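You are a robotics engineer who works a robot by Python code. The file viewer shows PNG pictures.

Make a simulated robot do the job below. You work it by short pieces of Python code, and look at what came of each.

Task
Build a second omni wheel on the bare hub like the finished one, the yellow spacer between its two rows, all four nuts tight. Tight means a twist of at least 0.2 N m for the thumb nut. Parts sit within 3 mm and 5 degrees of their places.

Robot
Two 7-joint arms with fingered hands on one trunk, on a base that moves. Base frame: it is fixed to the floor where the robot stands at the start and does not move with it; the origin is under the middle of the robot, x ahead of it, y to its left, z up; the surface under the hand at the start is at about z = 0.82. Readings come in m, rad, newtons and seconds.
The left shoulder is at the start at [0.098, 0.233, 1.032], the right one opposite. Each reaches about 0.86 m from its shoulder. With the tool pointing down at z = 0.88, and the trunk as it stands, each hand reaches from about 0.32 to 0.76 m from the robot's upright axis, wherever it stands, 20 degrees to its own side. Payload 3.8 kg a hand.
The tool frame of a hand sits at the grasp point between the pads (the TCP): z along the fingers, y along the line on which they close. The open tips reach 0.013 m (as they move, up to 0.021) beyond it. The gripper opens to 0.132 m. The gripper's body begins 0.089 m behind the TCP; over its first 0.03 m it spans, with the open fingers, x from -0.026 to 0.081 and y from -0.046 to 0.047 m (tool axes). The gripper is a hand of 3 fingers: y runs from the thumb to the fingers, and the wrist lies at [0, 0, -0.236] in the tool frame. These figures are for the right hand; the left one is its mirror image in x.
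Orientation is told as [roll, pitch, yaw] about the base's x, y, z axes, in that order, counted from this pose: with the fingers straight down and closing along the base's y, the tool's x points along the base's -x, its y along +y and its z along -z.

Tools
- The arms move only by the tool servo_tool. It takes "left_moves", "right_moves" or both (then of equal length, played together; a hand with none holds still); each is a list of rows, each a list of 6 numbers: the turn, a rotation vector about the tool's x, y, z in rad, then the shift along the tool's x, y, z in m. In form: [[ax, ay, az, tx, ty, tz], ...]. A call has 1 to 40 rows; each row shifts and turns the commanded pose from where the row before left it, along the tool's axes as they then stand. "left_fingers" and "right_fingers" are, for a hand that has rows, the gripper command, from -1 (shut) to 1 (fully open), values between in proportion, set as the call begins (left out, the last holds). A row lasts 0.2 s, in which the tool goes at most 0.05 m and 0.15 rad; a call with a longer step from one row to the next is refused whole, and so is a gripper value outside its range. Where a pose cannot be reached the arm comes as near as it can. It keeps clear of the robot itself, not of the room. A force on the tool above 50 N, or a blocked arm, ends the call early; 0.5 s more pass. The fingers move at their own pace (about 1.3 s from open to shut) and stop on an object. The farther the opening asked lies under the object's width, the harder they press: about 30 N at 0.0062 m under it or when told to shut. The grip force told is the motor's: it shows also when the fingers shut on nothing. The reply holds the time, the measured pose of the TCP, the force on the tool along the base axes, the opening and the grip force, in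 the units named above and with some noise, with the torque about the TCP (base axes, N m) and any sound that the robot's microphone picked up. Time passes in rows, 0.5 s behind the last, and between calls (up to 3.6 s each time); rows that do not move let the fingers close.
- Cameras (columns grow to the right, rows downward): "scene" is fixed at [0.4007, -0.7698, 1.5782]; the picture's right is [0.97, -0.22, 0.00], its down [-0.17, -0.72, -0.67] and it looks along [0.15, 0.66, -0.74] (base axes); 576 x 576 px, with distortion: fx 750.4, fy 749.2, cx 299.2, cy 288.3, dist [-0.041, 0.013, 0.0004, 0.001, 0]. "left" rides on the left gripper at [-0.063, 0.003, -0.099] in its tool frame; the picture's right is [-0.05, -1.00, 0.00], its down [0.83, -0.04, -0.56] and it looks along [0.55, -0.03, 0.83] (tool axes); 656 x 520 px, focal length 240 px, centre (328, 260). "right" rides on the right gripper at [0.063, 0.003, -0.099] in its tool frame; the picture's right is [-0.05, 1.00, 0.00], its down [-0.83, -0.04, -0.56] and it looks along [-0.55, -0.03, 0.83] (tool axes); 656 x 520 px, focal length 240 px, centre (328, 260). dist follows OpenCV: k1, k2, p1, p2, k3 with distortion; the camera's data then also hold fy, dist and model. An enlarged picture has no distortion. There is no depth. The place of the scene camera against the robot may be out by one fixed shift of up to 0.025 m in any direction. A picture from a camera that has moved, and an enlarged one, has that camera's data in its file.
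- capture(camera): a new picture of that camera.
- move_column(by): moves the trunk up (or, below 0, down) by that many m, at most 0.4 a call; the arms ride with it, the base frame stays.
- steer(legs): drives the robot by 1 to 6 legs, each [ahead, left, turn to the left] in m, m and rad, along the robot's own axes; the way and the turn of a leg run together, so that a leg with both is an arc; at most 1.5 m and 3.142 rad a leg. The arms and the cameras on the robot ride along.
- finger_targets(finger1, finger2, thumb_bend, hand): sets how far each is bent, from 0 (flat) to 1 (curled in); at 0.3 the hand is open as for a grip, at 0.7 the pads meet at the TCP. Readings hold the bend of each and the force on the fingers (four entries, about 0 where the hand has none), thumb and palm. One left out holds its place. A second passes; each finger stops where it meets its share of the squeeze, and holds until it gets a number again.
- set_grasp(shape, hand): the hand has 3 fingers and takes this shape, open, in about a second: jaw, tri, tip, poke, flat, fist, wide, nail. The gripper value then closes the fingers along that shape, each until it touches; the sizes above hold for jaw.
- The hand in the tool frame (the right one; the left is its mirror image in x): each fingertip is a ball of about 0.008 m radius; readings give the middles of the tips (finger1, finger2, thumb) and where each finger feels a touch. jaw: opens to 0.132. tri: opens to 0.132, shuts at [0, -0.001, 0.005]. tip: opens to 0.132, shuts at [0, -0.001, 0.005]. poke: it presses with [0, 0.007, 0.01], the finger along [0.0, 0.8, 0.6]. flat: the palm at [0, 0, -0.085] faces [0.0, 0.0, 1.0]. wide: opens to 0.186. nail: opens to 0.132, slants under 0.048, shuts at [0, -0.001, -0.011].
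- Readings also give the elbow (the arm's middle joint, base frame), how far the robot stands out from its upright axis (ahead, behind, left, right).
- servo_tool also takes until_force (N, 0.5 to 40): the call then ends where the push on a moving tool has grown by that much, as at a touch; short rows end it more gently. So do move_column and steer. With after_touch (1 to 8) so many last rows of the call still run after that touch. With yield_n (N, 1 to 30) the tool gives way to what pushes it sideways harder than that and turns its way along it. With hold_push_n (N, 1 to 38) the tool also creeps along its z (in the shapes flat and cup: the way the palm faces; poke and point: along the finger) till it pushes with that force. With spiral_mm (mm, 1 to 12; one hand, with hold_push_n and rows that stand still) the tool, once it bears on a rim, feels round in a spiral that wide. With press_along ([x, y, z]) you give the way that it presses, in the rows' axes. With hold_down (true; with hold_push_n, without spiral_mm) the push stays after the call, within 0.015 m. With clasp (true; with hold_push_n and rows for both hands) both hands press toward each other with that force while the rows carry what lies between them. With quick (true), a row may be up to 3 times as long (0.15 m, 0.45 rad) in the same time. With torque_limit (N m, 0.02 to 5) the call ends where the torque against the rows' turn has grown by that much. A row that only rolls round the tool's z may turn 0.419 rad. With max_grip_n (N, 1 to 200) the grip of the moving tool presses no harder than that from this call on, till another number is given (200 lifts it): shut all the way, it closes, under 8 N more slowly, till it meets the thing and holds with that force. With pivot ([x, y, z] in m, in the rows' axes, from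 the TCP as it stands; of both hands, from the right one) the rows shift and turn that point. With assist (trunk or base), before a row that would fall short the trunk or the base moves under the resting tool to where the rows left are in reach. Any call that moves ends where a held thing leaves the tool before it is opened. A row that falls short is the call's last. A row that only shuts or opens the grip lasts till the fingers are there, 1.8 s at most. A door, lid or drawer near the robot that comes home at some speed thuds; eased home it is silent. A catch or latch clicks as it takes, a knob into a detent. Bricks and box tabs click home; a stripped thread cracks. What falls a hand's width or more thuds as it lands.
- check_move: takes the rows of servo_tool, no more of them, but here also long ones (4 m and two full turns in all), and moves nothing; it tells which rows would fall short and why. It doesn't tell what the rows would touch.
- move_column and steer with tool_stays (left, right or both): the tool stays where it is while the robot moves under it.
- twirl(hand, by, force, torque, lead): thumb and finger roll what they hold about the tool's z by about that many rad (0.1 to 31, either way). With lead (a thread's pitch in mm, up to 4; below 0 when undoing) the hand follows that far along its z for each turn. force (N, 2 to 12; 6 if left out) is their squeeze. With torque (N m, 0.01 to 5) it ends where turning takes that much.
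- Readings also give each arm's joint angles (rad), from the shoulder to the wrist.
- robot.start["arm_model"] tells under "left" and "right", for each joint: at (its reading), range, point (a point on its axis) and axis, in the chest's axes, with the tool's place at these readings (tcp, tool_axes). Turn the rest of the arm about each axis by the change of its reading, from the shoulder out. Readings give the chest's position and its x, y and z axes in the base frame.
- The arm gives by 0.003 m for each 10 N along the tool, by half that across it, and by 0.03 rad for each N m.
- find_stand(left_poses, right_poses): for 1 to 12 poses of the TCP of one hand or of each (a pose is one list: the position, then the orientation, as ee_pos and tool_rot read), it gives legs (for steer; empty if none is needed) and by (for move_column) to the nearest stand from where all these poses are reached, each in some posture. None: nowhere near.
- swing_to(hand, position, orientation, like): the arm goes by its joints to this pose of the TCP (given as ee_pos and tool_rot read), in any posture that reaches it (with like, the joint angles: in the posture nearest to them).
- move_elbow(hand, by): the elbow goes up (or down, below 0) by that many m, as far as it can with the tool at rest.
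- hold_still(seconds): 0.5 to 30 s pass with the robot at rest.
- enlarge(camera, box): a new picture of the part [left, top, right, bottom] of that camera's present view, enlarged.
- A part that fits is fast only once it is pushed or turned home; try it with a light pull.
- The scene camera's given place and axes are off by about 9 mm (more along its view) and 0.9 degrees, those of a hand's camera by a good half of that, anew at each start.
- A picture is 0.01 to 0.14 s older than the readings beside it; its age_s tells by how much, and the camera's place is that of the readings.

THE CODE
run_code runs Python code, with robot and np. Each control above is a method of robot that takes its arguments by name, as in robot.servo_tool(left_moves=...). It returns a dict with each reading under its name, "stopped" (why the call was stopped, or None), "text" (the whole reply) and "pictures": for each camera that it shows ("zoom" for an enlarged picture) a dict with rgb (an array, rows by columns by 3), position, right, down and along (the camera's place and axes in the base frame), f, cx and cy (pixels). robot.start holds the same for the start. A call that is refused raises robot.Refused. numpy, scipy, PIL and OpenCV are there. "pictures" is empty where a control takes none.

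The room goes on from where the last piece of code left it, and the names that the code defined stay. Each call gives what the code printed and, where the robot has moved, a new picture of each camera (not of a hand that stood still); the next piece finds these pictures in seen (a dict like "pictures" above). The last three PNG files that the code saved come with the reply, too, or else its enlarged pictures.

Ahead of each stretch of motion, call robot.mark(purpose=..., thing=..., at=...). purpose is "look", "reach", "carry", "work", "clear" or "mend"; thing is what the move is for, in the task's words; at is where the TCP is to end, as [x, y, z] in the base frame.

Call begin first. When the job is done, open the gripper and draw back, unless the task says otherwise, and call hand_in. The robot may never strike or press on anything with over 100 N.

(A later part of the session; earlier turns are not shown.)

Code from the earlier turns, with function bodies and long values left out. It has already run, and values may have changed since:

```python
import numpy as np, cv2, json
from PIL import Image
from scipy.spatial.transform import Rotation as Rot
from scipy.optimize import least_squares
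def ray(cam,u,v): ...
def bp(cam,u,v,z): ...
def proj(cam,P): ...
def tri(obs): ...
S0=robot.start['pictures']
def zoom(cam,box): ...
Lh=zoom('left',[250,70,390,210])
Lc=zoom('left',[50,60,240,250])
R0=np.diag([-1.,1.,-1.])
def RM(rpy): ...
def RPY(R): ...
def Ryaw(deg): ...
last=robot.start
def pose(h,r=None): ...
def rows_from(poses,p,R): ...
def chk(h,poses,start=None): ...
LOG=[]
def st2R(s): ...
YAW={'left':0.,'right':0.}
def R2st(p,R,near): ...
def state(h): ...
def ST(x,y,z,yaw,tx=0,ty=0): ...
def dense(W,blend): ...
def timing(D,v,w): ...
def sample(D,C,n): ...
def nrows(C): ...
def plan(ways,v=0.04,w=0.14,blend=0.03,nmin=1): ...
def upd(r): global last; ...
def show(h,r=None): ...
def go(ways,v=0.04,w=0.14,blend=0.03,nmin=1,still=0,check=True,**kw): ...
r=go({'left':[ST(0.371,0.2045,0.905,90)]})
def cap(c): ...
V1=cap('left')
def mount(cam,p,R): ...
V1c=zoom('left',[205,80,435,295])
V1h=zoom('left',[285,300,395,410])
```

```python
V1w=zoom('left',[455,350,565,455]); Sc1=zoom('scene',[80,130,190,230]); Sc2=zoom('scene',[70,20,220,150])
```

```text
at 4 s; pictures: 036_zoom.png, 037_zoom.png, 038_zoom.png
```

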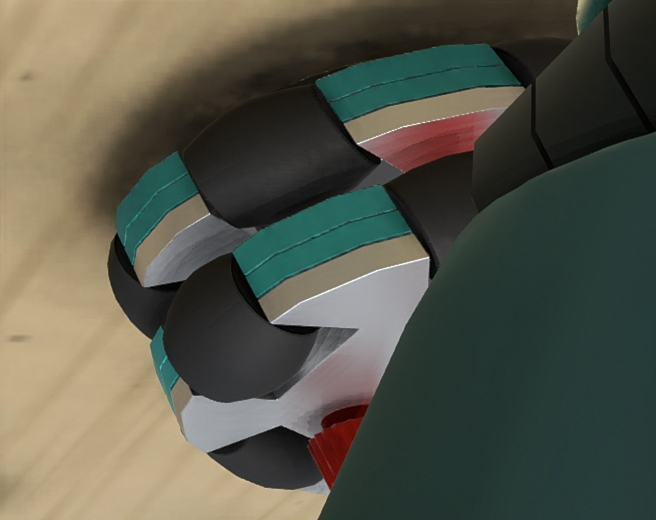

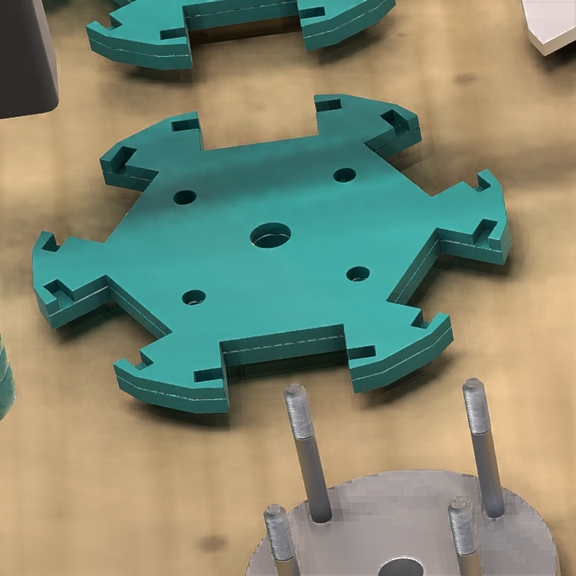

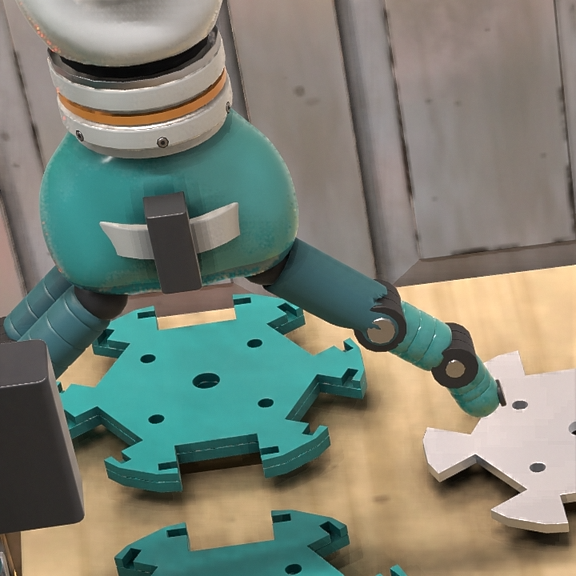

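```python
from scipy.ndimage import map_coordinates, gaussian_filter
import pickle
def prep(cam,s=0.8):
    if '_g' not in cam: cam['_g']=gaussian_filter(cam['rgb'].astype(float),(s,s,0))
    return cam['_g']
def edge_search(cam,uv,n,rng,sign=0,wts=None,thr=4):
    g=prep(cam); t=np.arange(-rng-1,rng+1.01,0.5)
    pts=uv[:,None,:]+t[None,:,None]*n[:,None,:]
    val=np.stack([map_coordinates(g[...,c],[pts[...,1],pts[...,0]],order=1,mode='nearest') for c in range(3)],-1)
    d=(val[:,2:]-val[:,:-2]); tt=t[1:-1]
    if sign==0 and wts is None: m=np.linalg.norm(d,axis=-1)/1.732
    else:
        w=np.array(wts if wts is not None else [1/3]*3); m=d@w
        m=m*sign if sign else np.abs(m)
    i=np.clip(np.argmax(m[:,1:-1],1)+1,1,m.shape[1]-2); k=np.arange(len(uv))
    a,b,c=m[k,i-1],m[k,i],m[k,i+1]; den=a-2*b+c
    off=np.where(den<-1e-9,0.5*(a-c)/np.where(den<-1e-9,den,-1),0).clip(-1,1)
    s=tt[i]+0.5*off
    H,W=g.shape[:2]
    ok=(b>thr)&(uv[:,0]>2)&(uv[:,0]<W-3)&(uv[:,1]>2)&(uv[:,1]<H-3)
    return uv+s[:,None]*n,ok,b
def bpN(cam,uv,z):
    uv=np.atleast_2d(uv)
    x=(uv[:,0]-cam['cx'])/cam['f'];y=(uv[:,1]-cam['cy'])/cam.get('fy',cam['f'])
    d=cam['along'][None]+x[:,None]*cam['right'][None]+y[:,None]*cam['down'][None]
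    return cam['position']+d*((z-cam['position'][2])/d[:,2])[:,None]
def fit_circle(cam,u,v,z,r,rng=5,sign=0,wts=None,arc=(0,360),fixr=False,N=72):
    c=bp(cam,u,v,z)[:2]; a=np.radians(np.linspace(arc[0],arc[1],N,endpoint=False)); e=np.stack([np.cos(a),np.sin(a)],1)
    for it,rg in enumerate((rng,max(2,rng/2),2)):
        P=lambda rr,da=0: np.c_[c+rr*np.stack([np.cos(a+da),np.sin(a+da)],1),np.full(N,z)]
        uv=proj(cam,P(r)); tg=proj(cam,P(r,1e-3))-uv; n=np.c_[tg[:,1],-tg[:,0]]; n/=np.linalg.norm(n,axis=1)[:,None]
        n*=np.sign(((proj(cam,P(r*1.05))-uv)*n).sum(1))[:,None]
        q,ok,b=edge_search(cam,uv,n,rg,sign,wts)
        Q=bpN(cam,q[ok],z)[:,:2]
        f=lambda p:(np.linalg.norm(Q-p[:2],axis=1)-(r if fixr else p[2]))*1e3
        s=least_squares(f,[*c,r],loss='cauchy',f_scale=0.1); c=s.x[:2]; r=r if fixr else s.x[2]
    return dict(c=np.array([*c,z]),r=r,uv=proj(cam,[[*c,z]])[0],res=float(np.median(np.abs(s.fun))),n=int(ok.sum()))
OBS=[]  # (view id, cam, name, uv)
def addobs(vid,cam,name,uv): OBS.append((vid,{k:v for k,v in cam.items() if k not in('rgb','_g')},name,np.array(uv,float)))
for n,p,r in [('c1',(246,206),.0037),('c2',(396,216),.0037),('c3',(436,361),.0037),('c4',(303,353),.0037),('c0',(346,288),.0065)]:
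    f=fit_circle(Lc,*p,0.836,r,sign=1); print(n,f); addobs('L0',Lc,n,f['uv'])
for n,p,r in [('c1',(425,231),.0037),('c2',(402,392),.0037),('c3',(245,383),.0037),('c4',(239,219),.0037),('c0',(328,313),.0065)]:
    f=fit_circle(V1c,*p,0.836,r,sign=1); print(n,f); addobs('L1',V1c,n,f['uv'])
for n,p in [('s1',(185,161)),('s2',(432,231)),('s3',(371,466)),('s4',(154,413))]:
    f=fit_circle(Lh,*p,0.88,0.002,rng=3,sign=-1); print(n,f); addobs('L0',Lh,n,f['uv'])
f=fit_circle(Lh,300,287.5,0.832,0.0065,sign=1);print(f);addobs('L0',Lh,'h0',f['uv'])
print(fit_circle(Lh,300,287.5,0.832,0.0445,sign=-1))
f=fit_circle(V1h,312,217,0.832,0.0065);print(f);addobs('L1',V1h,'h0',f['uv'])
print(fit_circle(V1h,312,217,0.832,0.0445,rng=8))
Image.fromarray(cv2.resize(V1h['rgb'][310:520,130:520],None,fx=3,fy=3,interpolation=cv2.INTER_CUBIC)).save('t.png')
```

```text
c1 {'c': array([0.3961, 0.2292, 0.836 ]), 'r': np.float64(0.0036389782336253194), 'uv': array([245.5584, 206.0157]), 'res': 0.025738314736803436, 'n': 72}
c2 {'c': array([0.3956, 0.1791, 0.836 ]), 'r': np.float64(0.003620282382071185), 'uv': array([395.9521, 216.1082]), 'res': 0.027858900251770662, 'n': 72}
c3 {'c': array([0.3453, 0.1794, 0.836 ]), 'r': np.float64(0.0035937035567264342), 'uv': array([435.838 , 360.8418]), 'res': 0.02884682045906431, 'n': 72}
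c4 {'c': array([0.3459, 0.2295, 0.836 ]), 'r': np.float64(0.003589152940353662), 'uv': array([302.4719, 352.741 ]), 'res': 0.03159802883641663, 'n': 72}
c0 {'c': array([0.3707, 0.2043, 0.836 ]), 'r': np.float64(0.0063542969586013655), 'uv': array([346.5626, 288.2325]), 'res': 0.029873473882623385, 'n': 72}
c1 {'c': array([0.3929, 0.2251, 0.836 ]), 'r': np.float64(0.003731586334049669), 'uv': array([424.2385, 231.6641]), 'res': 0.0419838203446429, 'n': 72}
c2 {'c': array([0.3923, 0.1735, 0.836 ]), 'r': np.float64(0.0036792604880614317), 'uv': array([402.1794, 392.2209]), 'res': 0.03547294004397749, 'n': 72}
c3 {'c': array([0.3407, 0.1742, 0.836 ]), 'r': np.float64(0.0036794476455808806), 'uv': array([244.5088, 382.8938]), 'res': 0.03402966561164142, 'n': 72}
c4 {'c': array([0.3412, 0.2257, 0.836 ]), 'r': np.float64(0.0037340498687550255), 'uv': array([238.2982, 218.9303]), 'res': 0.031657334910543566, 'n': 72}
c0 {'c': array([0.3668, 0.1996, 0.836 ]), 'r': np.float64(0.0065517668093362565), 'uv': array([327.4286, 313.0604]), 'res': 0.05106900066140793, 'n': 72}
s1 {'c': array([0.4239, 0.0661, 0.88  ]), 'r': np.float64(0.002099891799880121), 'uv': array([184.8158, 160.6408]), 'res': 0.017711051891767474, 'n': 72}
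s2 {'c': array([0.4143, 0.016 , 0.88  ]), 'r': np.float64(0.002159668015599661), 'uv': array([431.8385, 230.1075]), 'res': 0.018671752641465478, 'n': 72}
s3 {'c': array([0.3643, 0.0257, 0.88  ]), 'r': np.float64(0.0021625698933883347), 'uv': array([370.4351, 465.7746]), 'res': 0.01869004522451058, 'n': 72}
s4 {'c': array([0.374 , 0.0756, 0.88  ]), 'r': np.float64(0.0021050621552329103), 'uv': array([154.9951, 413.2988]), 'res': 0.0229176719904699, 'n': 72}
{'c': array([0.3946, 0.0456, 0.832 ]), 'r': np.float64(0.006517820571471426), 'uv': array([299.3068, 287.6085]), 'res': 0.015124696222665063, 'n': 72}
{'c': array([0.3946, 0.0455, 0.832 ]), 'r': np.float64(0.044808724226008775), 'uv': array([299.5957, 287.4483]), 'res': 0.04603849398802928, 'n': 69}
{'c': array([0.3912, 0.038 , 0.832 ]), 'r': np.float64(0.006461209584631358), 'uv': array([311.0401, 216.1896]), 'res': 0.05294228498076148, 'n': 72}
{'c': array([0.3913, 0.0381, 0.832 ]), 'r': np.float64(0.04560598302612317), 'uv': array([311.2049, 216.0983]), 'res': 0.1386369280297374, 'n': 66}
at 4 s; pictures: t.png
```

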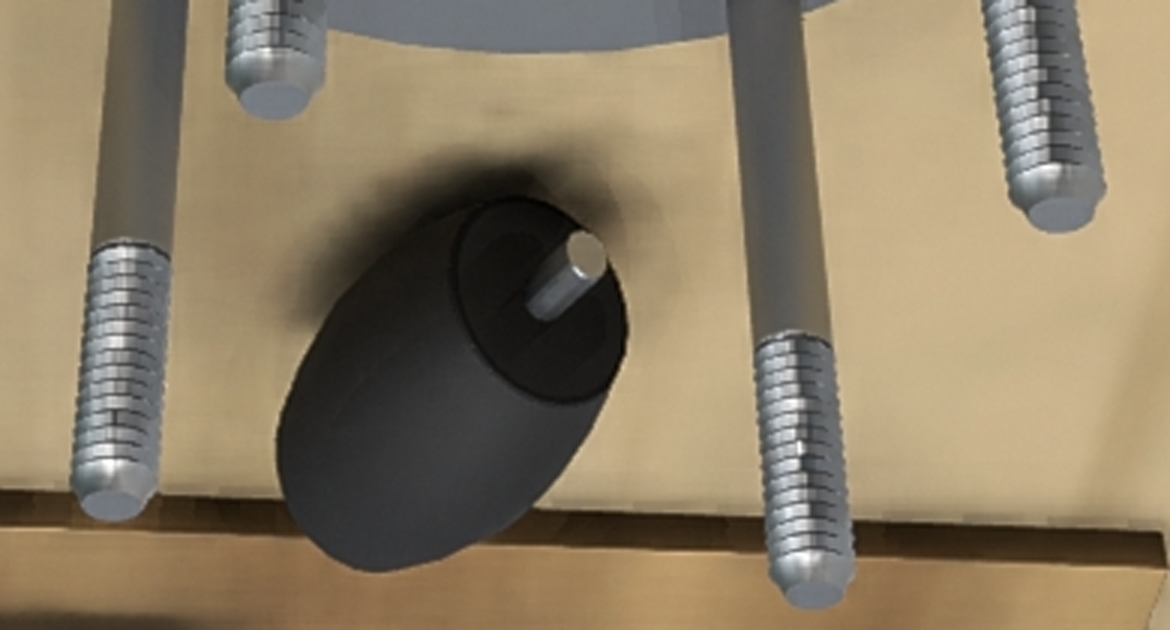

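```python
for n,p in [('s1',(483.3,380.7)),('s2',(401.7,507.3)),('s3',(166.7,477.7)),('s4',(221,343.3))]: addobs('L1',V1h,n,p)
VIEW={'L0':('left',*pose('left',robot.start)),'L1':('left',*pose('left')),'R0':('right',*pose('right',robot.start))}
def orth(M):
    U,_,Vt=np.linalg.svd(M); return U@Vt
MN={'left':(np.array([-0.0627,0.003,-0.0992]),orth(np.array([[-0.05,0.8304,0.555],[-0.9987,-0.0416,-0.0278],[0,-0.5557,0.8314]]))),
    'right':(np.array([0.0627,0.003,-0.0992]),orth(np.array([[-0.05,-0.8304,-0.555],[0.9987,-0.0416,-0.0278],[0,-0.5557,0.8314]])))}
MC={'left':np.zeros(6),'right':np.zeros(6)}
def campose(h,p,R,mc=None):
    mc=MC[h] if mc is None else mc
    t,M=MN[h]; M=Rot.from_rotvec(mc[3:]).as_matrix()@M
    return p+R@(t+mc[:3]),R@M
def recam(cam,h,p,R,mc=None):
    o,A=campose(h,p,R,mc); c=dict(cam); c.update(position=o,right=A[:,0],down=A[:,1],along=A[:,2]); return c
def sq(x,y,yaw,z,rb,i):
    if i==0: return np.array([x,y,z])
    a=yaw+np.radians(45-90*(i-1)); return np.array([x+rb*np.cos(a),y+rb*np.sin(a),z])
PAR=dict(rb=0.0355,hx=0.394,hy=0.043,hyaw=np.radians(-10.5),hz=0.832,sz=0.88,cx=0.37,cy=0.202,cyaw=0.,cz=0.837)
FREE={}
def pt(name,P,F):
    if name in F: return F[name]
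    i=int(name[1])
    if name[0]=='c': return sq(P['cx'],P['cy'],P['cyaw'],P['cz'],P['rb'],i)
    if name[0]=='s': return sq(P['hx'],P['hy'],P['hyaw'],P['sz'],P['rb'],i)
    if name[0]=='h': return sq(P['hx'],P['hy'],P['hyaw'],P['hz'],P['rb'],i)
EXTRA=[]
def BA(verbose=True):
    vids=sorted({o[0] for o in OBS}); keys=list(PAR); fk=list(FREE)
    x0=np.concatenate([MC['left'],MC['right'],[PAR[k] for k in keys],np.zeros(6*len(vids))]+[FREE[k] for k in fk])
    def unpack(x):
        mc={'left':x[:6],'right':x[6:12]}; P=dict(zip(keys,x[12:12+len(keys)])); o=12+len(keys)
        dv={v:x[o+6*i:o+6*i+6] for i,v in enumerate(vids)}; o+=6*len(vids)
        return mc,P,dv,{k:x[o+3*i:o+3*i+3] for i,k in enumerate(fk)}
    def res(x):
        mc,P,dv,F=unpack(x); r=[]; cp={}
        for v in vids:
            h,p,R=VIEW[v]; cp[v]=campose(h,p+dv[v][:3],Rot.from_rotvec(dv[v][3:]).as_matrix()@R,mc[h])
        for v,cam,n,uv in OBS:
            o,A=cp[v]; q=A.T@(pt(n,P,F)-o)
            r+=[(cam['cx']+cam['f']*q[0]/q[2]-uv[0])/0.6,(cam['cy']+cam['f']*q[1]/q[2]-uv[1])/0.6]
        for h in mc: r+=list(mc[h][:3]/0.003)+list(mc[h][3:]/0.006)
        for v in vids: r+=list(dv[v][:3]/0.0005)+list(dv[v][3:]/0.0015)
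        for e in EXTRA: r+=list(e(mc,P,F))
        return np.array(r)
    s=least_squares(res,x0,x_scale=1e-3,loss='soft_l1',f_scale=2.)
    mc,P,dv,F=unpack(s.x); cov=np.linalg.pinv(s.jac.T@s.jac); sd=np.sqrt(np.diag(cov))
    MC.update({k:v.copy() for k,v in mc.items()}); PAR.update(P); FREE.update({k:v.copy() for k,v in F.items()})
    if verbose:
        for i,h in enumerate(mc): print(h,(mc[h]*1e3).round(2),(sd[6*i:6*i+6]*1e3).round(2))
        print({k:(round(float(P[k]),5),round(float(sd[12+i]),5)) for i,k in enumerate(keys)})
        for v in vids: print(v,(dv[v]*1e3).round(2))
        print('rms px',np.sqrt(np.mean(s.fun[:2*len(OBS)]**2))*0.6)
    return s
s=BA()
zt1=zoom('left',[545,245,645,335]); zt2=zoom('left',[15,190,135,310])
```

```text
left [ 6.57  1.17  0.   -3.43  4.49 -0.87] [1.54 1.29 3.   1.84 1.87 5.79]
right [ 0.  0. -0. -0. -0. -0.] [3. 3. 3. 6. 6. 6.]
{'rb': (0.03412, 0.00032), 'hx': (0.38755, 0.00124), 'hy': (0.04601, 0.00103), 'hyaw': (-0.19027, 0.00606), 'hz': (0.84375, 0.0036), 'sz': (0.89116, 0.00337), 'cx': (0.36457, 0.00104), 'cy': (0.19815, 0.00106), 'cyaw': (-0.01017, 0.00619), 'cz': (0.84769, 0.00357)}
L0 [-0.05  0.08  0.25  0.19 -0.14  0.43]
L1 [ 0.05 -0.08 -0.25 -0.29 -0.01 -0.35]
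rms px 0.14862860112252166
at 4 s; pictures: 039_zoom.png, 040_zoom.png
```

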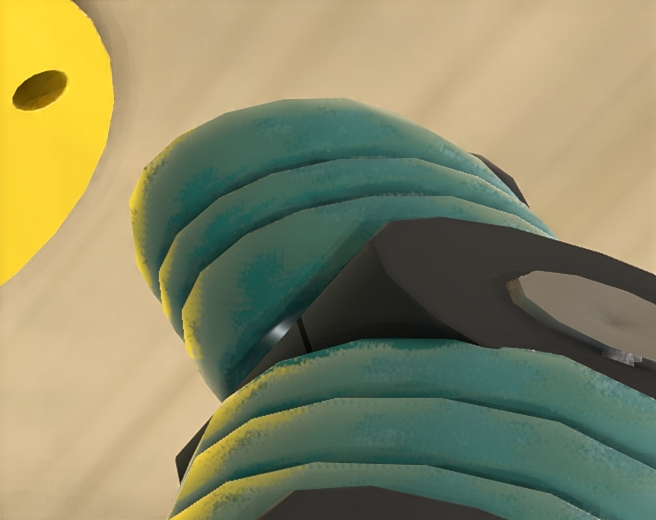

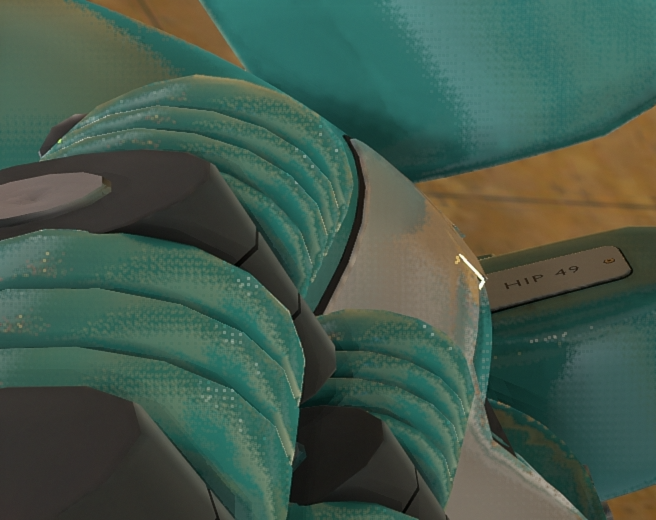

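```python
def blob(cam,u,v,R):
    g=prep(cam,1.5).mean(2); y,x=np.mgrid[0:g.shape[0],0:g.shape[1]]
    d=np.hypot(x-u,y-v); ring=(d>R)&(d<R*1.3)
    A=np.c_[np.ones(ring.sum()),x[ring],y[ring]]; k=np.linalg.lstsq(A,g[ring],rcond=None)[0]
    w=np.clip((k[0]+k[1]*x+k[2]*y)-g,0,None)*(d<R); w=np.clip(w-0.3*w.max(),0,None)
    return np.array([(w*x).sum(),(w*y).sum()])/w.sum()
b0=blob(Lh,165,462,24);b1=blob(V1h,82,33,26);print(b0,b1)
FREE['spot1']=np.array([0.35,0.08,0.83]); addobs('L0',Lh,'spot1',b0); addobs('L1',V1h,'spot1',b1)
s=BA(); print(FREE)
def rect(cam,c,z,half,mmpx,yaw=0):
    n=int(2*half/mmpx*1e3); t=(np.arange(n)-(n-1)/2)*mmpx*1e-3
    X,Y=np.meshgrid(t,-t); ca,sa=np.cos(yaw),np.sin(yaw)
    P=np.stack([c[0]+ca*X-sa*Y,c[1]+sa*X+ca*Y,np.full_like(X,z)],-1).reshape(-1,3)
    uv=proj(cam,P).reshape(n,n,2).astype(np.float32)
    return cv2.remap(cam['rgb'],uv[...,0],uv[...,1],cv2.INTER_CUBIC)
def grid(im,mmpx,step=10):
    im=im.copy(); n=im.shape[0]; c=(n-1)/2
    for k in range(-int(c*mmpx/step),int(c*mmpx/step)+1):
        p=int(round(c+k*step/mmpx)); ov=im.copy()
        cv2.line(ov,(p,0),(p,n),(255,255,0) if k else (255,0,0),1); cv2.line(ov,(0,p),(n,p),(255,255,0) if k else (255,0,0),1)
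        im=cv2.addWeighted(ov,0.4,im,0.6,0)
        cv2.putText(im,str(k*step),(p+2,12),0,0.4,(0,0,0),1); cv2.putText(im,str(-k*step),(2,p-2),0,0.4,(0,0,0),1)
    return im
c1=recam(V1c,*VIEW['L1'])
Image.fromarray(grid(rect(c1,(PAR['cx'],PAR['cy']),PAR['cz'],0.078,0.15,PAR['cyaw']),0.15)).save('t.png')
```

```text
[163.6935 461.0918] [83.6336 32.8884]
left [ 6.52  1.1   0.   -3.59  4.34 -0.91] [1.53 1.26 3.   1.76 1.79 5.79]
right [ 0. -0. -0. -0. -0.  0.] [3. 3. 3. 6. 6. 6.]
{'rb': (0.03413, 0.00032), 'hx': (0.38761, 0.00122), 'hy': (0.04597, 0.00102), 'hyaw': (-0.19018, 0.00605), 'hz': (0.84364, 0.00358), 'sz': (0.89108, 0.00336), 'cx': (0.36462, 0.00103), 'cy': (0.19819, 0.00106), 'cyaw': (-0.01009, 0.00619), 'cz': (0.84759, 0.00356)}
L0 [-0.05  0.08  0.25  0.17 -0.19  0.46]
L1 [ 0.05 -0.08 -0.25 -0.34  0.01 -0.38]
rms px 0.14511882786176095
{'spot1': array([0.3366, 0.0859, 0.8297])}
at 4 s; pictures: t.png
```

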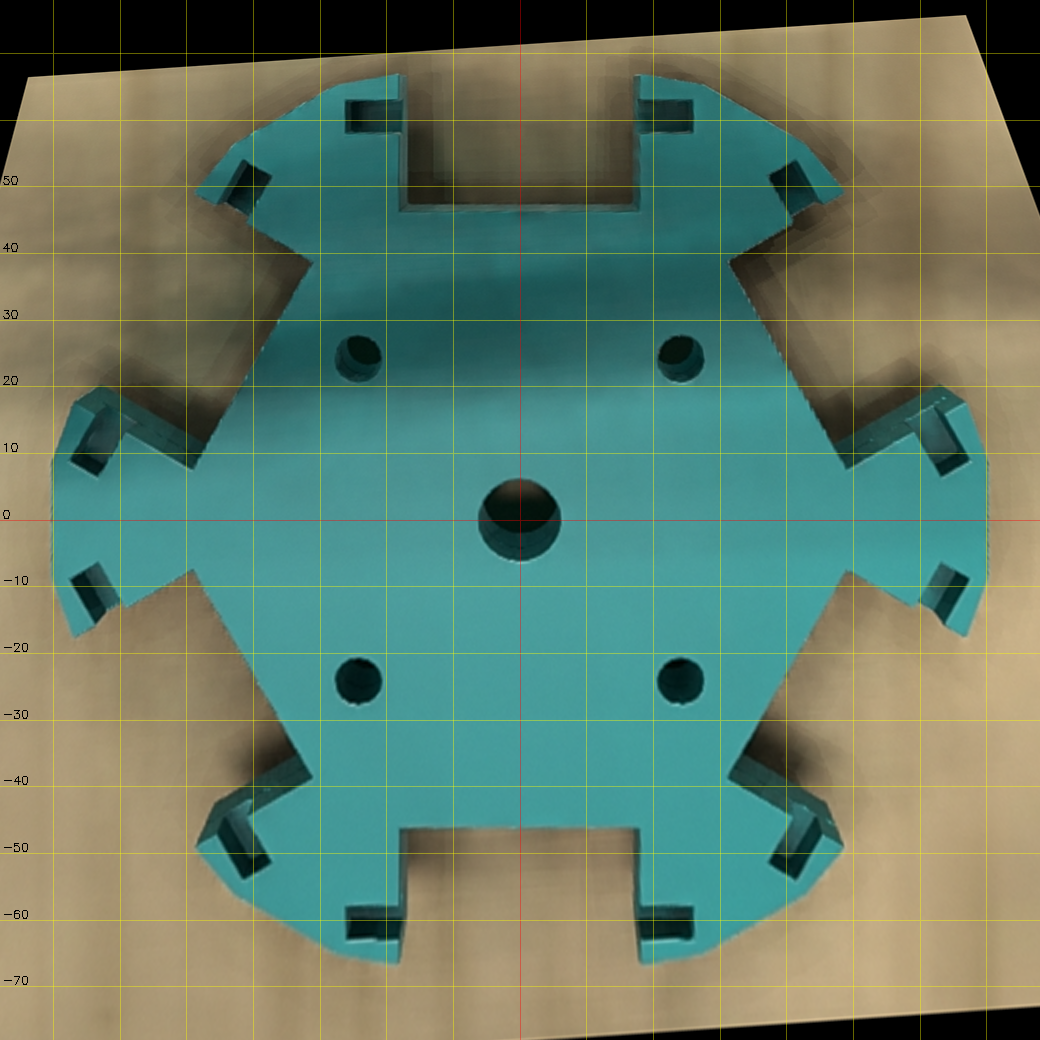

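```python
robot.mark(purpose='reach',thing='first teal carrier plate',at=[0.3646,0.1982,0.845])
r=go({'left':[ST(0.3646,0.1982,0.875,89.4),ST(0.3646,0.1982,0.848,89.4)]},v=0.02,left_fingers=0.645)
print(r['left_fingertips'],r['left_width'])
VIEW['L2']=('left',*pose('left'))
V2=cap('left'); print(mount(V2,*pose('left')))
def zoom_at(h,P,rad,vid=None):
    # enlarge hand camera h around world point P (radius rad, m); returns calibrated camera
    view=VIEW[vid] if vid else (h,*pose(h))
    full=recam(dict(f=240.4,cx=328.,cy=260.),*view)
    P=np.array(P,float); pts=P+rad*np.array([[1,0,0],[-1,0,0],[0,1,0],[0,-1,0],[.7,.7,0],[-.7,.7,0],[.7,-.7,0],[-.7,-.7,0]])
    uv=proj(full,pts); lo=uv.min(0);hi=uv.max(0); c=(lo+hi)/2; hw=np.maximum((hi-lo)/2,20)
    box=[int(max(0,c[0]-hw[0])),int(max(0,c[1]-hw[1])),int(min(656,c[0]+hw[0])),int(min(520,c[1]+hw[1]))]
    return recam(zoom(h,box),*view)
def obs_holes(vid,cam,pre,r=0.00345,r0=0.00615,sign=1,idx=(0,1,2,3,4),rng=6):
    for i in idx:
        P=pt(pre+str(i),PAR,FREE); uv=proj(cam,[P])[0]
        f=fit_circle(cam,*uv,P[2],r0 if i==0 else r,rng=rng,sign=sign)
        print(pre,i,(f['c']-P)[:2]*1e3,round(f['r']*1e3,2),round(f['res'],3),f['n'])
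        if f['res']<0.1 and f['n']>50: addobs(vid,cam,pre+str(i),f['uv'])
V2c=zoom_at('left',pt('c0',PAR,FREE),0.042,'L2'); obs_holes('L2',V2c,'c')
V2h=zoom_at('left',pt('h0',PAR,FREE)+[0,0,0.02],0.06,'L2')
```

```text
left pos [0.3649 0.1972 0.8479] yaw/tx/ty [89.15  0.11  0.06] F [-0.8, -0.1, -0.1] T [0.01, -0.02, -0.01] w 0.1536 grip 0.0 stop None
[[-0.0117, 0.081, 0.0005], [0.0114, 0.0823, 0.0], [0.0006, -0.0836, -0.0004]] 0.1536
(array([-0.0634,  0.0025, -0.0991]), array([[-0.052 ,  0.831 ,  0.5538],
       [-0.9986, -0.0429, -0.0292],
       [-0.0006, -0.5545,  0.8322]]))
c 0 [ 0.1887 -1.7771] 6.12 0.035 72
c 1 [ 0.3137 -1.6544] 3.45 0.034 72
c 2 [ 0.1961 -1.8322] 3.51 0.025 72
c 3 [ 0.0934 -1.7693] 3.51 0.029 72
c 4 [ 0.4374 -0.8652] 2.7 0.082 62
at 6 s; pictures: scene, left, 044_zoom.png, 045_zoom.png
```

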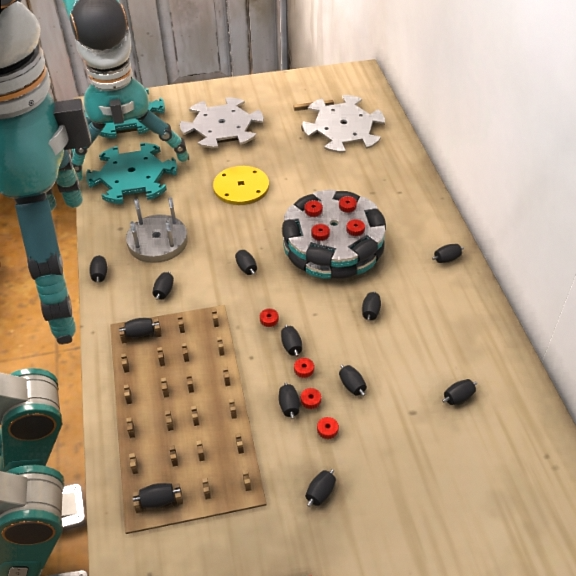

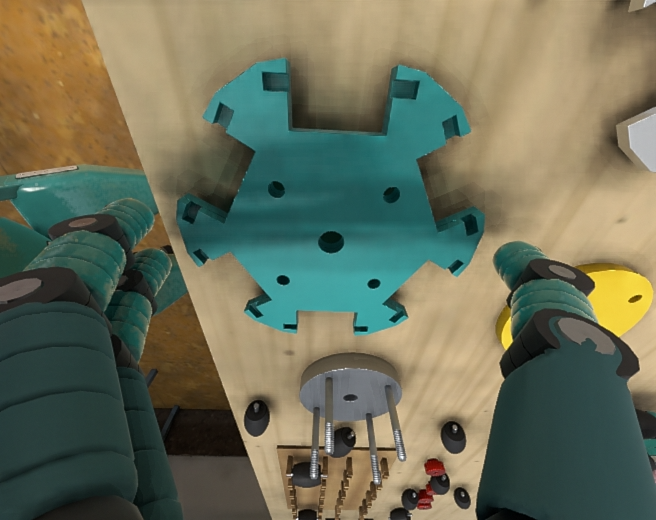

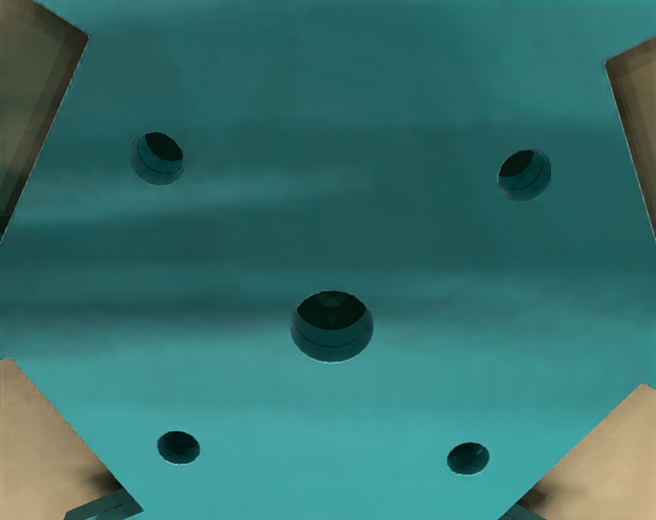

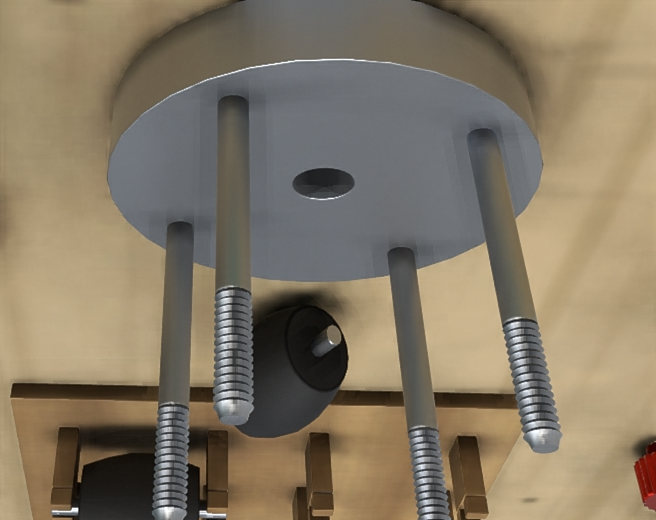

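```python
OBS[:]=[o for o in OBS if not(o[0]=='L2' and o[2]=='c4')]
f=fit_circle(V2h,323,183,PAR['hz'],0.0062);print(f);addobs('L2',V2h,'h0',f['uv'])
s=BA()
robot.mark(purpose='reach',thing='first teal carrier plate',at=[0.3646,0.198,0.837])
r=upd(robot.servo_tool(left_moves=[[0,0,0,0,0,0.004]]*2+[[0,0,0,0,0,0.002]]*8,until_force=2.5))
print(r['text'])
```

```text
{'c': array([0.3877, 0.0436, 0.8436]), 'r': np.float64(0.006093928610774567), 'uv': array([322.9146, 182.9427]), 'res': 0.07920141797753505, 'n': 72}
left [ 6.42  1.11 -0.03 -3.37  4.62 -1.66] [1.08 1.09 3.   1.63 1.64 5.83]
right [-0. -0. -0.  0.  0. -0.] [3. 3. 3. 6. 6. 6.]
{'rb': (0.03404, 0.00019), 'hx': (0.38777, 0.0009), 'hy': (0.04585, 0.00085), 'hyaw': (-0.18974, 0.00606), 'hz': (0.84435, 0.00318), 'sz': (0.89164, 0.0031), 'cx': (0.36477, 0.00083), 'cy': (0.19762, 0.00086), 'cyaw': (-0.00988, 0.00605), 'cz': (0.8482, 0.00315)}
L0 [-0.05  0.07  0.2   0.09 -0.31  0.16]
L1 [ 0.12 -0.85 -0.1  -0.47  0.05 -0.61]
L2 [-0.07  0.71 -0.1  -0.    0.03  0.57]
rms px 0.14759808559661147
time: 8.4
left_ee_pos: [0.3645, 0.1986, 0.8258]
left_tool_rot: [-0.002, 0.001, 1.556]
left_contact_force: [0.0, -0.2, 1.1]
left_wrist_torque: [0.0, 0.05, 0.02]
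left_width: 0.1539
left_finger_force: 0.0
left_shape: wide
left_bend: [0.2, 0.2, 0.15]
left_finger forces: [0.4, 0.5, 0.1, 0.0, 0.3, 0.0]
left_fingertips: [[-0.012, 0.0848, -0.0014], [0.0118, 0.085, -0.0006], [0.0001, -0.0852, -0.0025]]
left_touch: [[-0.0122, 0.085, 0.0063], [0.0113, 0.0856, 0.0057], [-0.0003, -0.0861, 0.006]]
left_joint angles: [1.974, 1.47, -1.265, 2.438, -1.412, 1.475, 1.41]
left_elbow: [0.2926, 0.4911, 1.0841]
right_ee_pos: [0.3201, -0.3013, 1.1478]
right_tool_rot: [-0.001, 0.0, -0.001]
right_contact_force: [0.6, -1.1, -0.6]
right_wrist_torque: [0.0, 0.0, -0.01]
right_width: 0.1319
right_finger_force: 0.0
right_shape: jaw
right_bend: [0.3, 0.3, 0.3]
right_finger forces: [0.0, 0.0, 0.0, 0.0, 0.0, 0.1]
right_fingertips: [[0.012, 0.0747, 0.0051], [-0.0124, 0.0737, 0.0048], [-0.0001, -0.0744, 0.0035]]
right_joint angles: [0.791, 2.398, 0.456, 1.74, -0.595, 1.955, 2.267]
right_elbow: [0.1061, -0.4602, 1.2498]
left joints allow a turn about the tool's z of: [4.363, -1.571]
trunk travel left (down, up): [-0.326, 0.156]
robot x, y, heading: [0.0017, -0.0023, -0.003]
stands out: [0.461, 0.284, 0.555, 0.54]
chest position: [0.0507, -0.0004, 1.0238]
chest axes: [[0.8575, 0.0, -0.5146], [0.0, 1.0, 0.0001], [0.5146, -0.0001, 0.8575]]
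stopped in row 10 (left hand): the force on the tool changed by as much as was asked; the commanded pose now lies on the row's line, as far along as the tool got
at 8 s; pictures: scene, left
```

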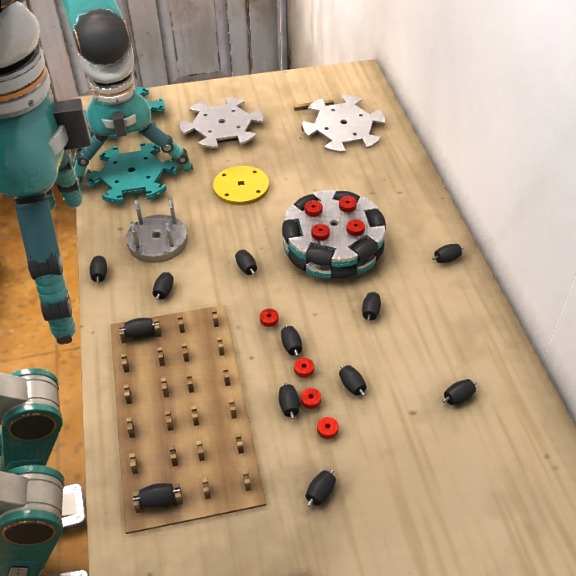

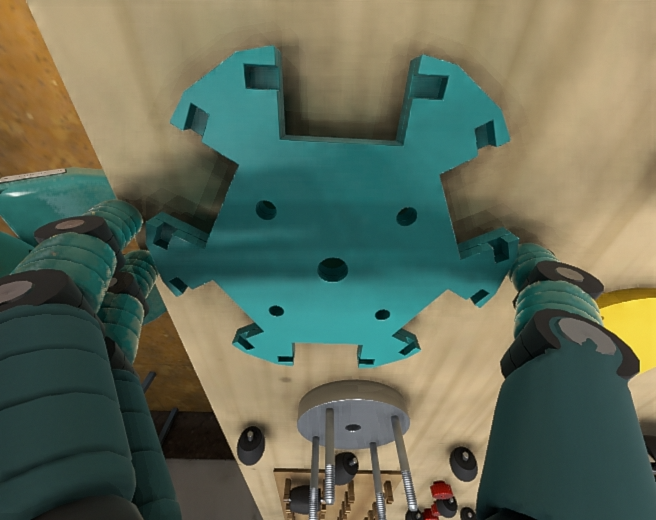

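```python
VIEW['L3']=('left',*pose('left'))
EXTRA.append(lambda mc,P,F:[(F['spot1'][2]-0.820)/0.0003])
s=BA()
def seg(a,b,step=0.0012,trim=0.001):
    a=np.array(a,float);b=np.array(b,float);L=np.linalg.norm(b-a);t=(b-a)/L
    s=np.linspace(trim,L-trim,max(2,int((L-2*trim)/step))); return a+s[:,None]*t,np.tile(t,(len(s),1))
def circ(c,r,N=32,a0=0,a1=360):
    a=np.radians(np.linspace(a0,a1,N,endpoint=False))
    return np.array(c)+r*np.c_[np.cos(a),np.sin(a),0*a],np.c_[-np.sin(a),np.cos(a),0*a]
def cat(L): return np.concatenate([l[0] for l in L]),np.concatenate([l[1] for l in L])
def xf(M,R,p=0): return M[0]@R.T+p,M[1]@R.T
def Rz(a): return Rot.from_euler('z',a).as_matrix()
RB=0.034
def holes_model(r=0.00347,r0=0.00615):
    L=[circ(sq(0,0,0,0,RB,i),r) for i in (1,2,3,4)]
    if r0: L.append(circ((0,0,0),r0,40))
    return cat(L)
def plate_model(pockets=True):
    L=[holes_model()]
    for k in range(6):
        R=Rz(np.radians(30+60*k))
        W=[seg((0.046,-0.018,0),(0.046,0.018,0))]
        for sg in (1,-1):
            if pockets:
                W+=[seg((0.046,sg*0.018,0),(0.0577,sg*0.018,0)),seg((0.0577,sg*0.018,0),(0.0577,sg*0.026,0)),seg((0.0625,sg*0.018,0),(0.0625,sg*0.026,0)),seg((0.0577,sg*0.026,0),(0.0625,sg*0.026,0))]
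            else: W+=[seg((0.046,sg*0.018,0),(0.0665,sg*0.018,0))]
        L.append(xf(cat(W),R))
    return cat(L)
CARM=plate_model(True); COVM=plate_model(False)
def fit_model(cams,M,p,R,dof='all',rngs=(8,5,3,2),mask=None,draw=None,thr=4,prior=None):
    if isinstance(cams,dict): cams=[cams]
    p=np.array(p,float); idx={'all':[0,1,2,3,4,5],'xyyaw':[0,1,5],'xyzyaw':[0,1,2,5],'xyz':[0,1,2],'xy':[0,1]}[dof]
    for rg in rngs:
        D=[]
        for cam in cams:
            P,T=xf(M,R,p); uv=proj(cam,P); tg=proj(cam,P+T*1e-4)-uv; n=np.c_[tg[:,1],-tg[:,0]]; n/=np.linalg.norm(n,axis=1)[:,None]+1e-12
            q,ok,b=edge_search(cam,uv,n,rg,thr=thr)
            ok&=((P-cam['position'])@cam['along']>0.02)
            if mask is not None: ok&=mask(cam,uv,P)
            D.append((cam,ok,q[ok],n[ok]))
        def pose_(x):
            y=np.zeros(6); y[idx]=x; return p+y[:3],Rot.from_rotvec(y[3:]).as_matrix()@R
        def f(x):
            pp,RR=pose_(x); return np.concatenate([((proj(cam,M[0][ok]@RR.T+pp)-q)*n).sum(1) for cam,ok,q,n in D])
        s=least_squares(f,np.zeros(len(idx)),loss='cauchy',f_scale=max(0.4,rg/5),x_scale=[1e-3 if i<3 else 1e-2 for i in idx])
        p,R=pose_(s.x)
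    info=dict(med=round(float(np.median(np.abs(s.fun))),2),inl=int((np.abs(s.fun)<0.8).sum()),n=len(s.fun))
    if draw:
        ims=[]
        for cam in cams:
            im=cv2.resize(cam['rgb'],None,fx=1.5,fy=1.5,interpolation=cv2.INTER_CUBIC)
            for u,v in proj(cam,xf(M,R,p)[0]):
                if abs(u)<5e3 and abs(v)<5e3: cv2.circle(im,(int(round((u+.5)*1.5-.5)),int(round((v+.5)*1.5-.5))),1,(255,0,0),-1)
            ims.append(im)
        Image.fromarray(np.concatenate(ims,1)).save(draw)
    return p,R,info
def ypr(R): return Rot.from_matrix(R).as_euler('xyz',degrees=True).round(2)
V3c=zoom_at('left',pt('c0',PAR,FREE),0.073,'L3')
p,R,info=fit_model(V3c,CARM,pt('c0',PAR,FREE),Rz(PAR['cyaw']),draw='t.png'); print(p,ypr(R),info)
for vid,cam in (('L1',V1c),('L0',Lc)):
    p_,R_,info=fit_model(recam(cam,*VIEW[vid]),CARM,pt('c0',PAR,FREE),Rz(PAR['cyaw'])); print(p_,ypr(R_),info)
```

```text
left [ 5.94  0.82  9.58 -3.51  4.26 -1.8 ] [1.11 1.1  1.19 1.64 1.64 5.83]
right [-0.  0.  0. -0.  0. -0.] [3. 3. 3. 6. 6. 6.]
{'rb': (0.03415, 0.0002), 'hx': (0.38818, 0.00092), 'hy': (0.04564, 0.00086), 'hyaw': (-0.18957, 0.00607), 'hz': (0.83406, 0.00041), 'sz': (0.88152, 0.00051), 'cx': (0.36508, 0.00084), 'cy': (0.19793, 0.00087), 'cyaw': (-0.00977, 0.00605), 'cz': (0.83797, 0.00043)}
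L0 [-0.05  0.06  0.35  0.21 -0.19  0.19]
L1 [ 0.14 -0.86 -0.17 -0.53 -0.05 -0.64]
L2 [-0.08  0.73 -0.33  0.1   0.03  0.57]
rms px 0.14947056989474267
[0.3651 0.1989 0.8385] [ 0.08 -0.13 -0.57] {'med': 0.27, 'inl': 511, 'n': 568}
[0.3649 0.1992 0.839 ] [ 0.23 -0.06 -0.5 ] {'med': 0.24, 'inl': 542, 'n': 576}
[0.3653 0.1974 0.8382] [-0.    0.05 -0.53] {'med': 0.14, 'inl': 503, 'n': 563}
at 8 s; pictures: t.png
```

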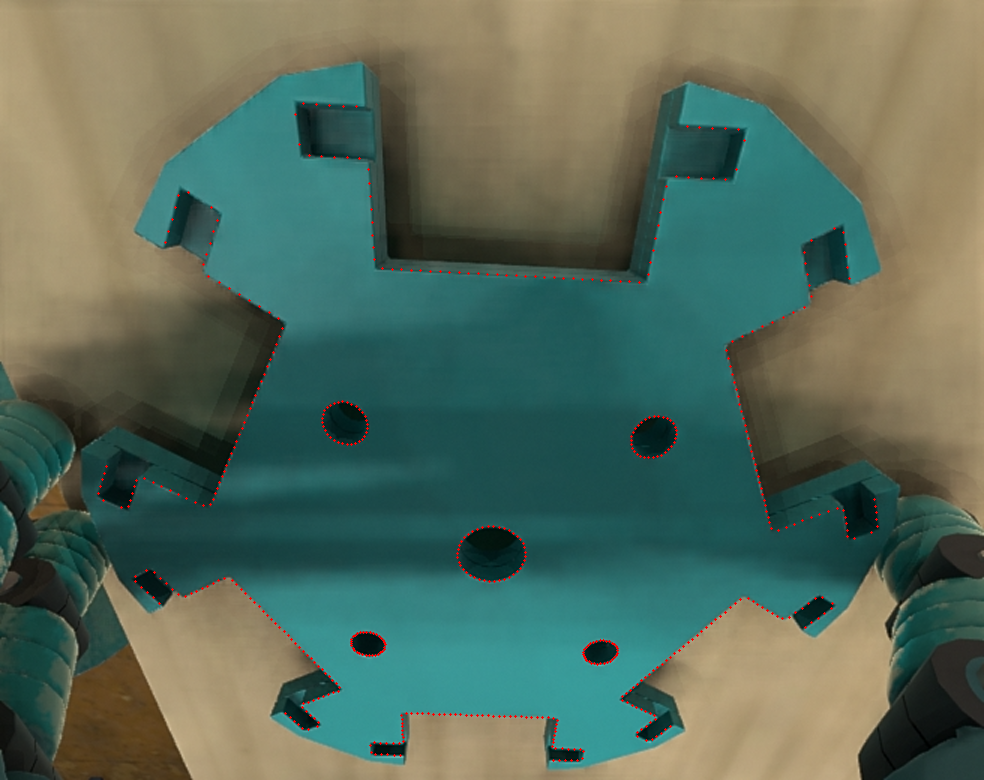

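```python
def obs_model(vid,cam,p,R,pre):
    for i in range(5): addobs(vid,cam,pre+str(i),proj(cam,[p+R@sq(0,0,0,0,RB,i)])[0])
obs_model('L3',V3c,p,R,'c')
EXTRA.append(lambda mc,P,F:[(P['rb']-RB)/0.00005])
s=BA()
def grip(h,val,force=None,n=1,**kw):
    k={h+'_moves':[[0.]*6]*n,h+'_fingers':val}
    if force: k['max_grip_n']=force
    r=upd(robot.servo_tool(**k,**kw)); show(h); print('  tips',r[h+'_fingertips'],'ff',r[h+'_finger forces'],'touch',r.get(h+'_touch'))
    return r
r=go({'left':[ST(0.3651,0.1988,0.8365,89.45)]},v=0.008)
r=grip('left',-1,20)
```

```text
left [ 6.72  1.25 10.27 -3.45  4.35 -1.37] [0.73 0.97 0.58 1.57 1.57 5.8 ]
right [-0. -0. -0. -0.  0. -0.] [3. 3. 3. 6. 6. 6.]
{'rb': (0.03401, 5e-05), 'hx': (0.38755, 0.00064), 'hy': (0.04603, 0.00076), 'hyaw': (-0.19008, 0.00603), 'hz': (0.834, 0.0004), 'sz': (0.88128, 0.00039), 'cx': (0.36462, 0.00068), 'cy': (0.19773, 0.00069), 'cyaw': (-0.0104, 0.00598), 'cz': (0.8379, 0.00042)}
L0 [-0.05  0.07  0.08  0.05 -0.25  0.14]
L1 [ 0.12 -0.53 -0.18 -0.47 -0.02 -0.7 ]
L2 [-0.06  1.05 -0.15  0.02  0.01  0.49]
L3 [-0.01 -0.35  0.1  -0.03  0.13  0.17]
rms px 0.1401587953372745
left pos [0.3647 0.1985 0.8373] yaw/tx/ty [89.21 -0.4  -0.06] F [-0.3, 0.3, 0.1] T [-0.02, 0.02, 0.01] w 0.1539 grip 0.1 stop None
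left pos [0.3646 0.1981 0.8379] yaw/tx/ty [89.21 -0.4  -0.  ] F [-1.0, -0.2, 2.9] T [0.01, -0.08, -0.02] w 0.1296 grip 19.6 stop None
  tips [[-0.0118, 0.0748, 0.0043], [0.0122, 0.0747, 0.0036], [-0.0004, -0.077, 0.0027]] ff [9.6, 9.9, 0.0, 0.0, 18.8, 0.0] touch [[-0.01, 0.0692, 0.0015], [0.01, 0.0691, 0.0], [0.0001, -0.0698, 0.0002]]
at 11 s; pictures: scene, left
```

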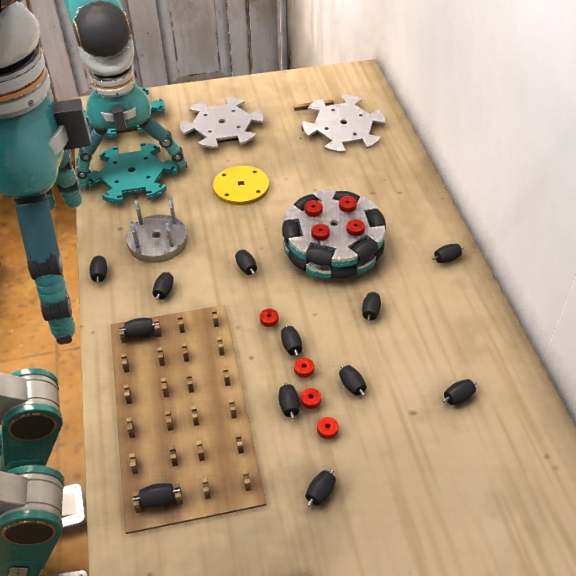

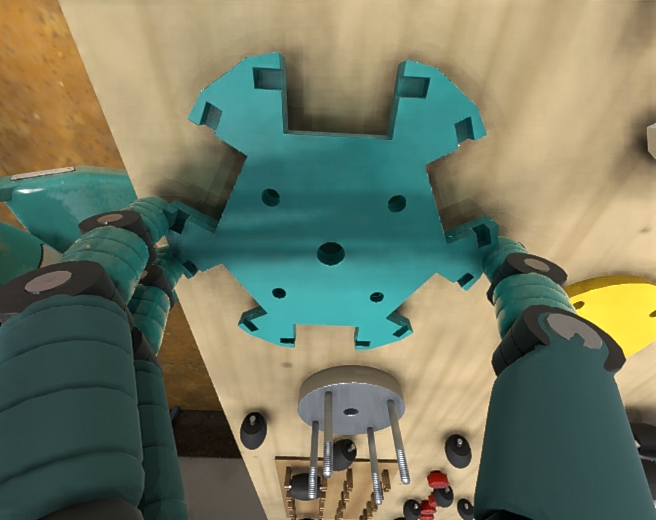

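```python
def inhand(h,M,guess_p,guess_R,rad=0.073,draw='t.png',mask=None,rngs=(12,8,5,3,2)):
    p0,R0_=pose(h); cam=zoom_at(h,guess_p,rad)
    p,R,info=fit_model(cam,M,guess_p,guess_R,draw=draw,mask=mask,rngs=rngs)
    print('part',p,ypr(R),info)
    return R0_.T@(p-p0),R0_.T@R,cam
def tool_for(p_part,R_part,ih,near):
    R=R_part@ih[1].T; return R2st(p_part-R@ih[0],R,near)
IH=inhand('left',CARM,pt('c0',PAR,FREE),Rz(PAR['cyaw']),draw=None); print(IH[0])
HUB=np.array([PAR['hx'],PAR['hy']]); HYAW=PAR['hyaw']
tgt=tool_for(np.array([*HUB,0.9005]),Rz(HYAW),IH,YAW['left']); print(tgt)
robot.mark(purpose='carry',thing='first teal carrier plate',at=list(tgt[:3]))
s0=state('left'); up=s0.copy(); up[2]=0.912; mid=tgt.copy(); mid[2]=0.912
r=go({'left':[up,mid,tgt]},v=0.025,blend=0.025)
print(r['left_fingertips'],r.get('left_touch'))
p0,R0_=pose('left')
IH=inhand('left',CARM,p0+R0_@IH[0],R0_@IH[1]); print(IH[0])
```

```text
part [0.364  0.1978 0.8384] [ 0.02  0.03 -0.54] {'med': 0.26, 'inl': 523, 'n': 571}
[ 0.0003  0.0006 -0.0005]
[ 0.3882  0.0462  0.9     1.3763 -0.0064  0.0003]
left pos [0.3888 0.0476 0.8994] yaw/tx/ty [79.07 -0.11  0.  ] F [0.4, 0.3, -0.5] T [0.0, -0.02, 0.0] w 0.1299 grip 20.0 stop None
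[[-0.0115, 0.0748, 0.0049], [0.0122, 0.0747, 0.0036], [-0.0004, -0.077, 0.0027]] [[-0.0101, 0.0692, 0.0012], [0.0097, 0.0695, 0.0013], [-0.0003, -0.0699, 0.0016]]
part [0.3881 0.0474 0.8988] [ -1.06   0.02 -10.68] {'med': 0.26, 'inl': 502, 'n': 566}
[0.0003 0.0007 0.0006]
at 14 s; pictures: scene, left, t.png
```

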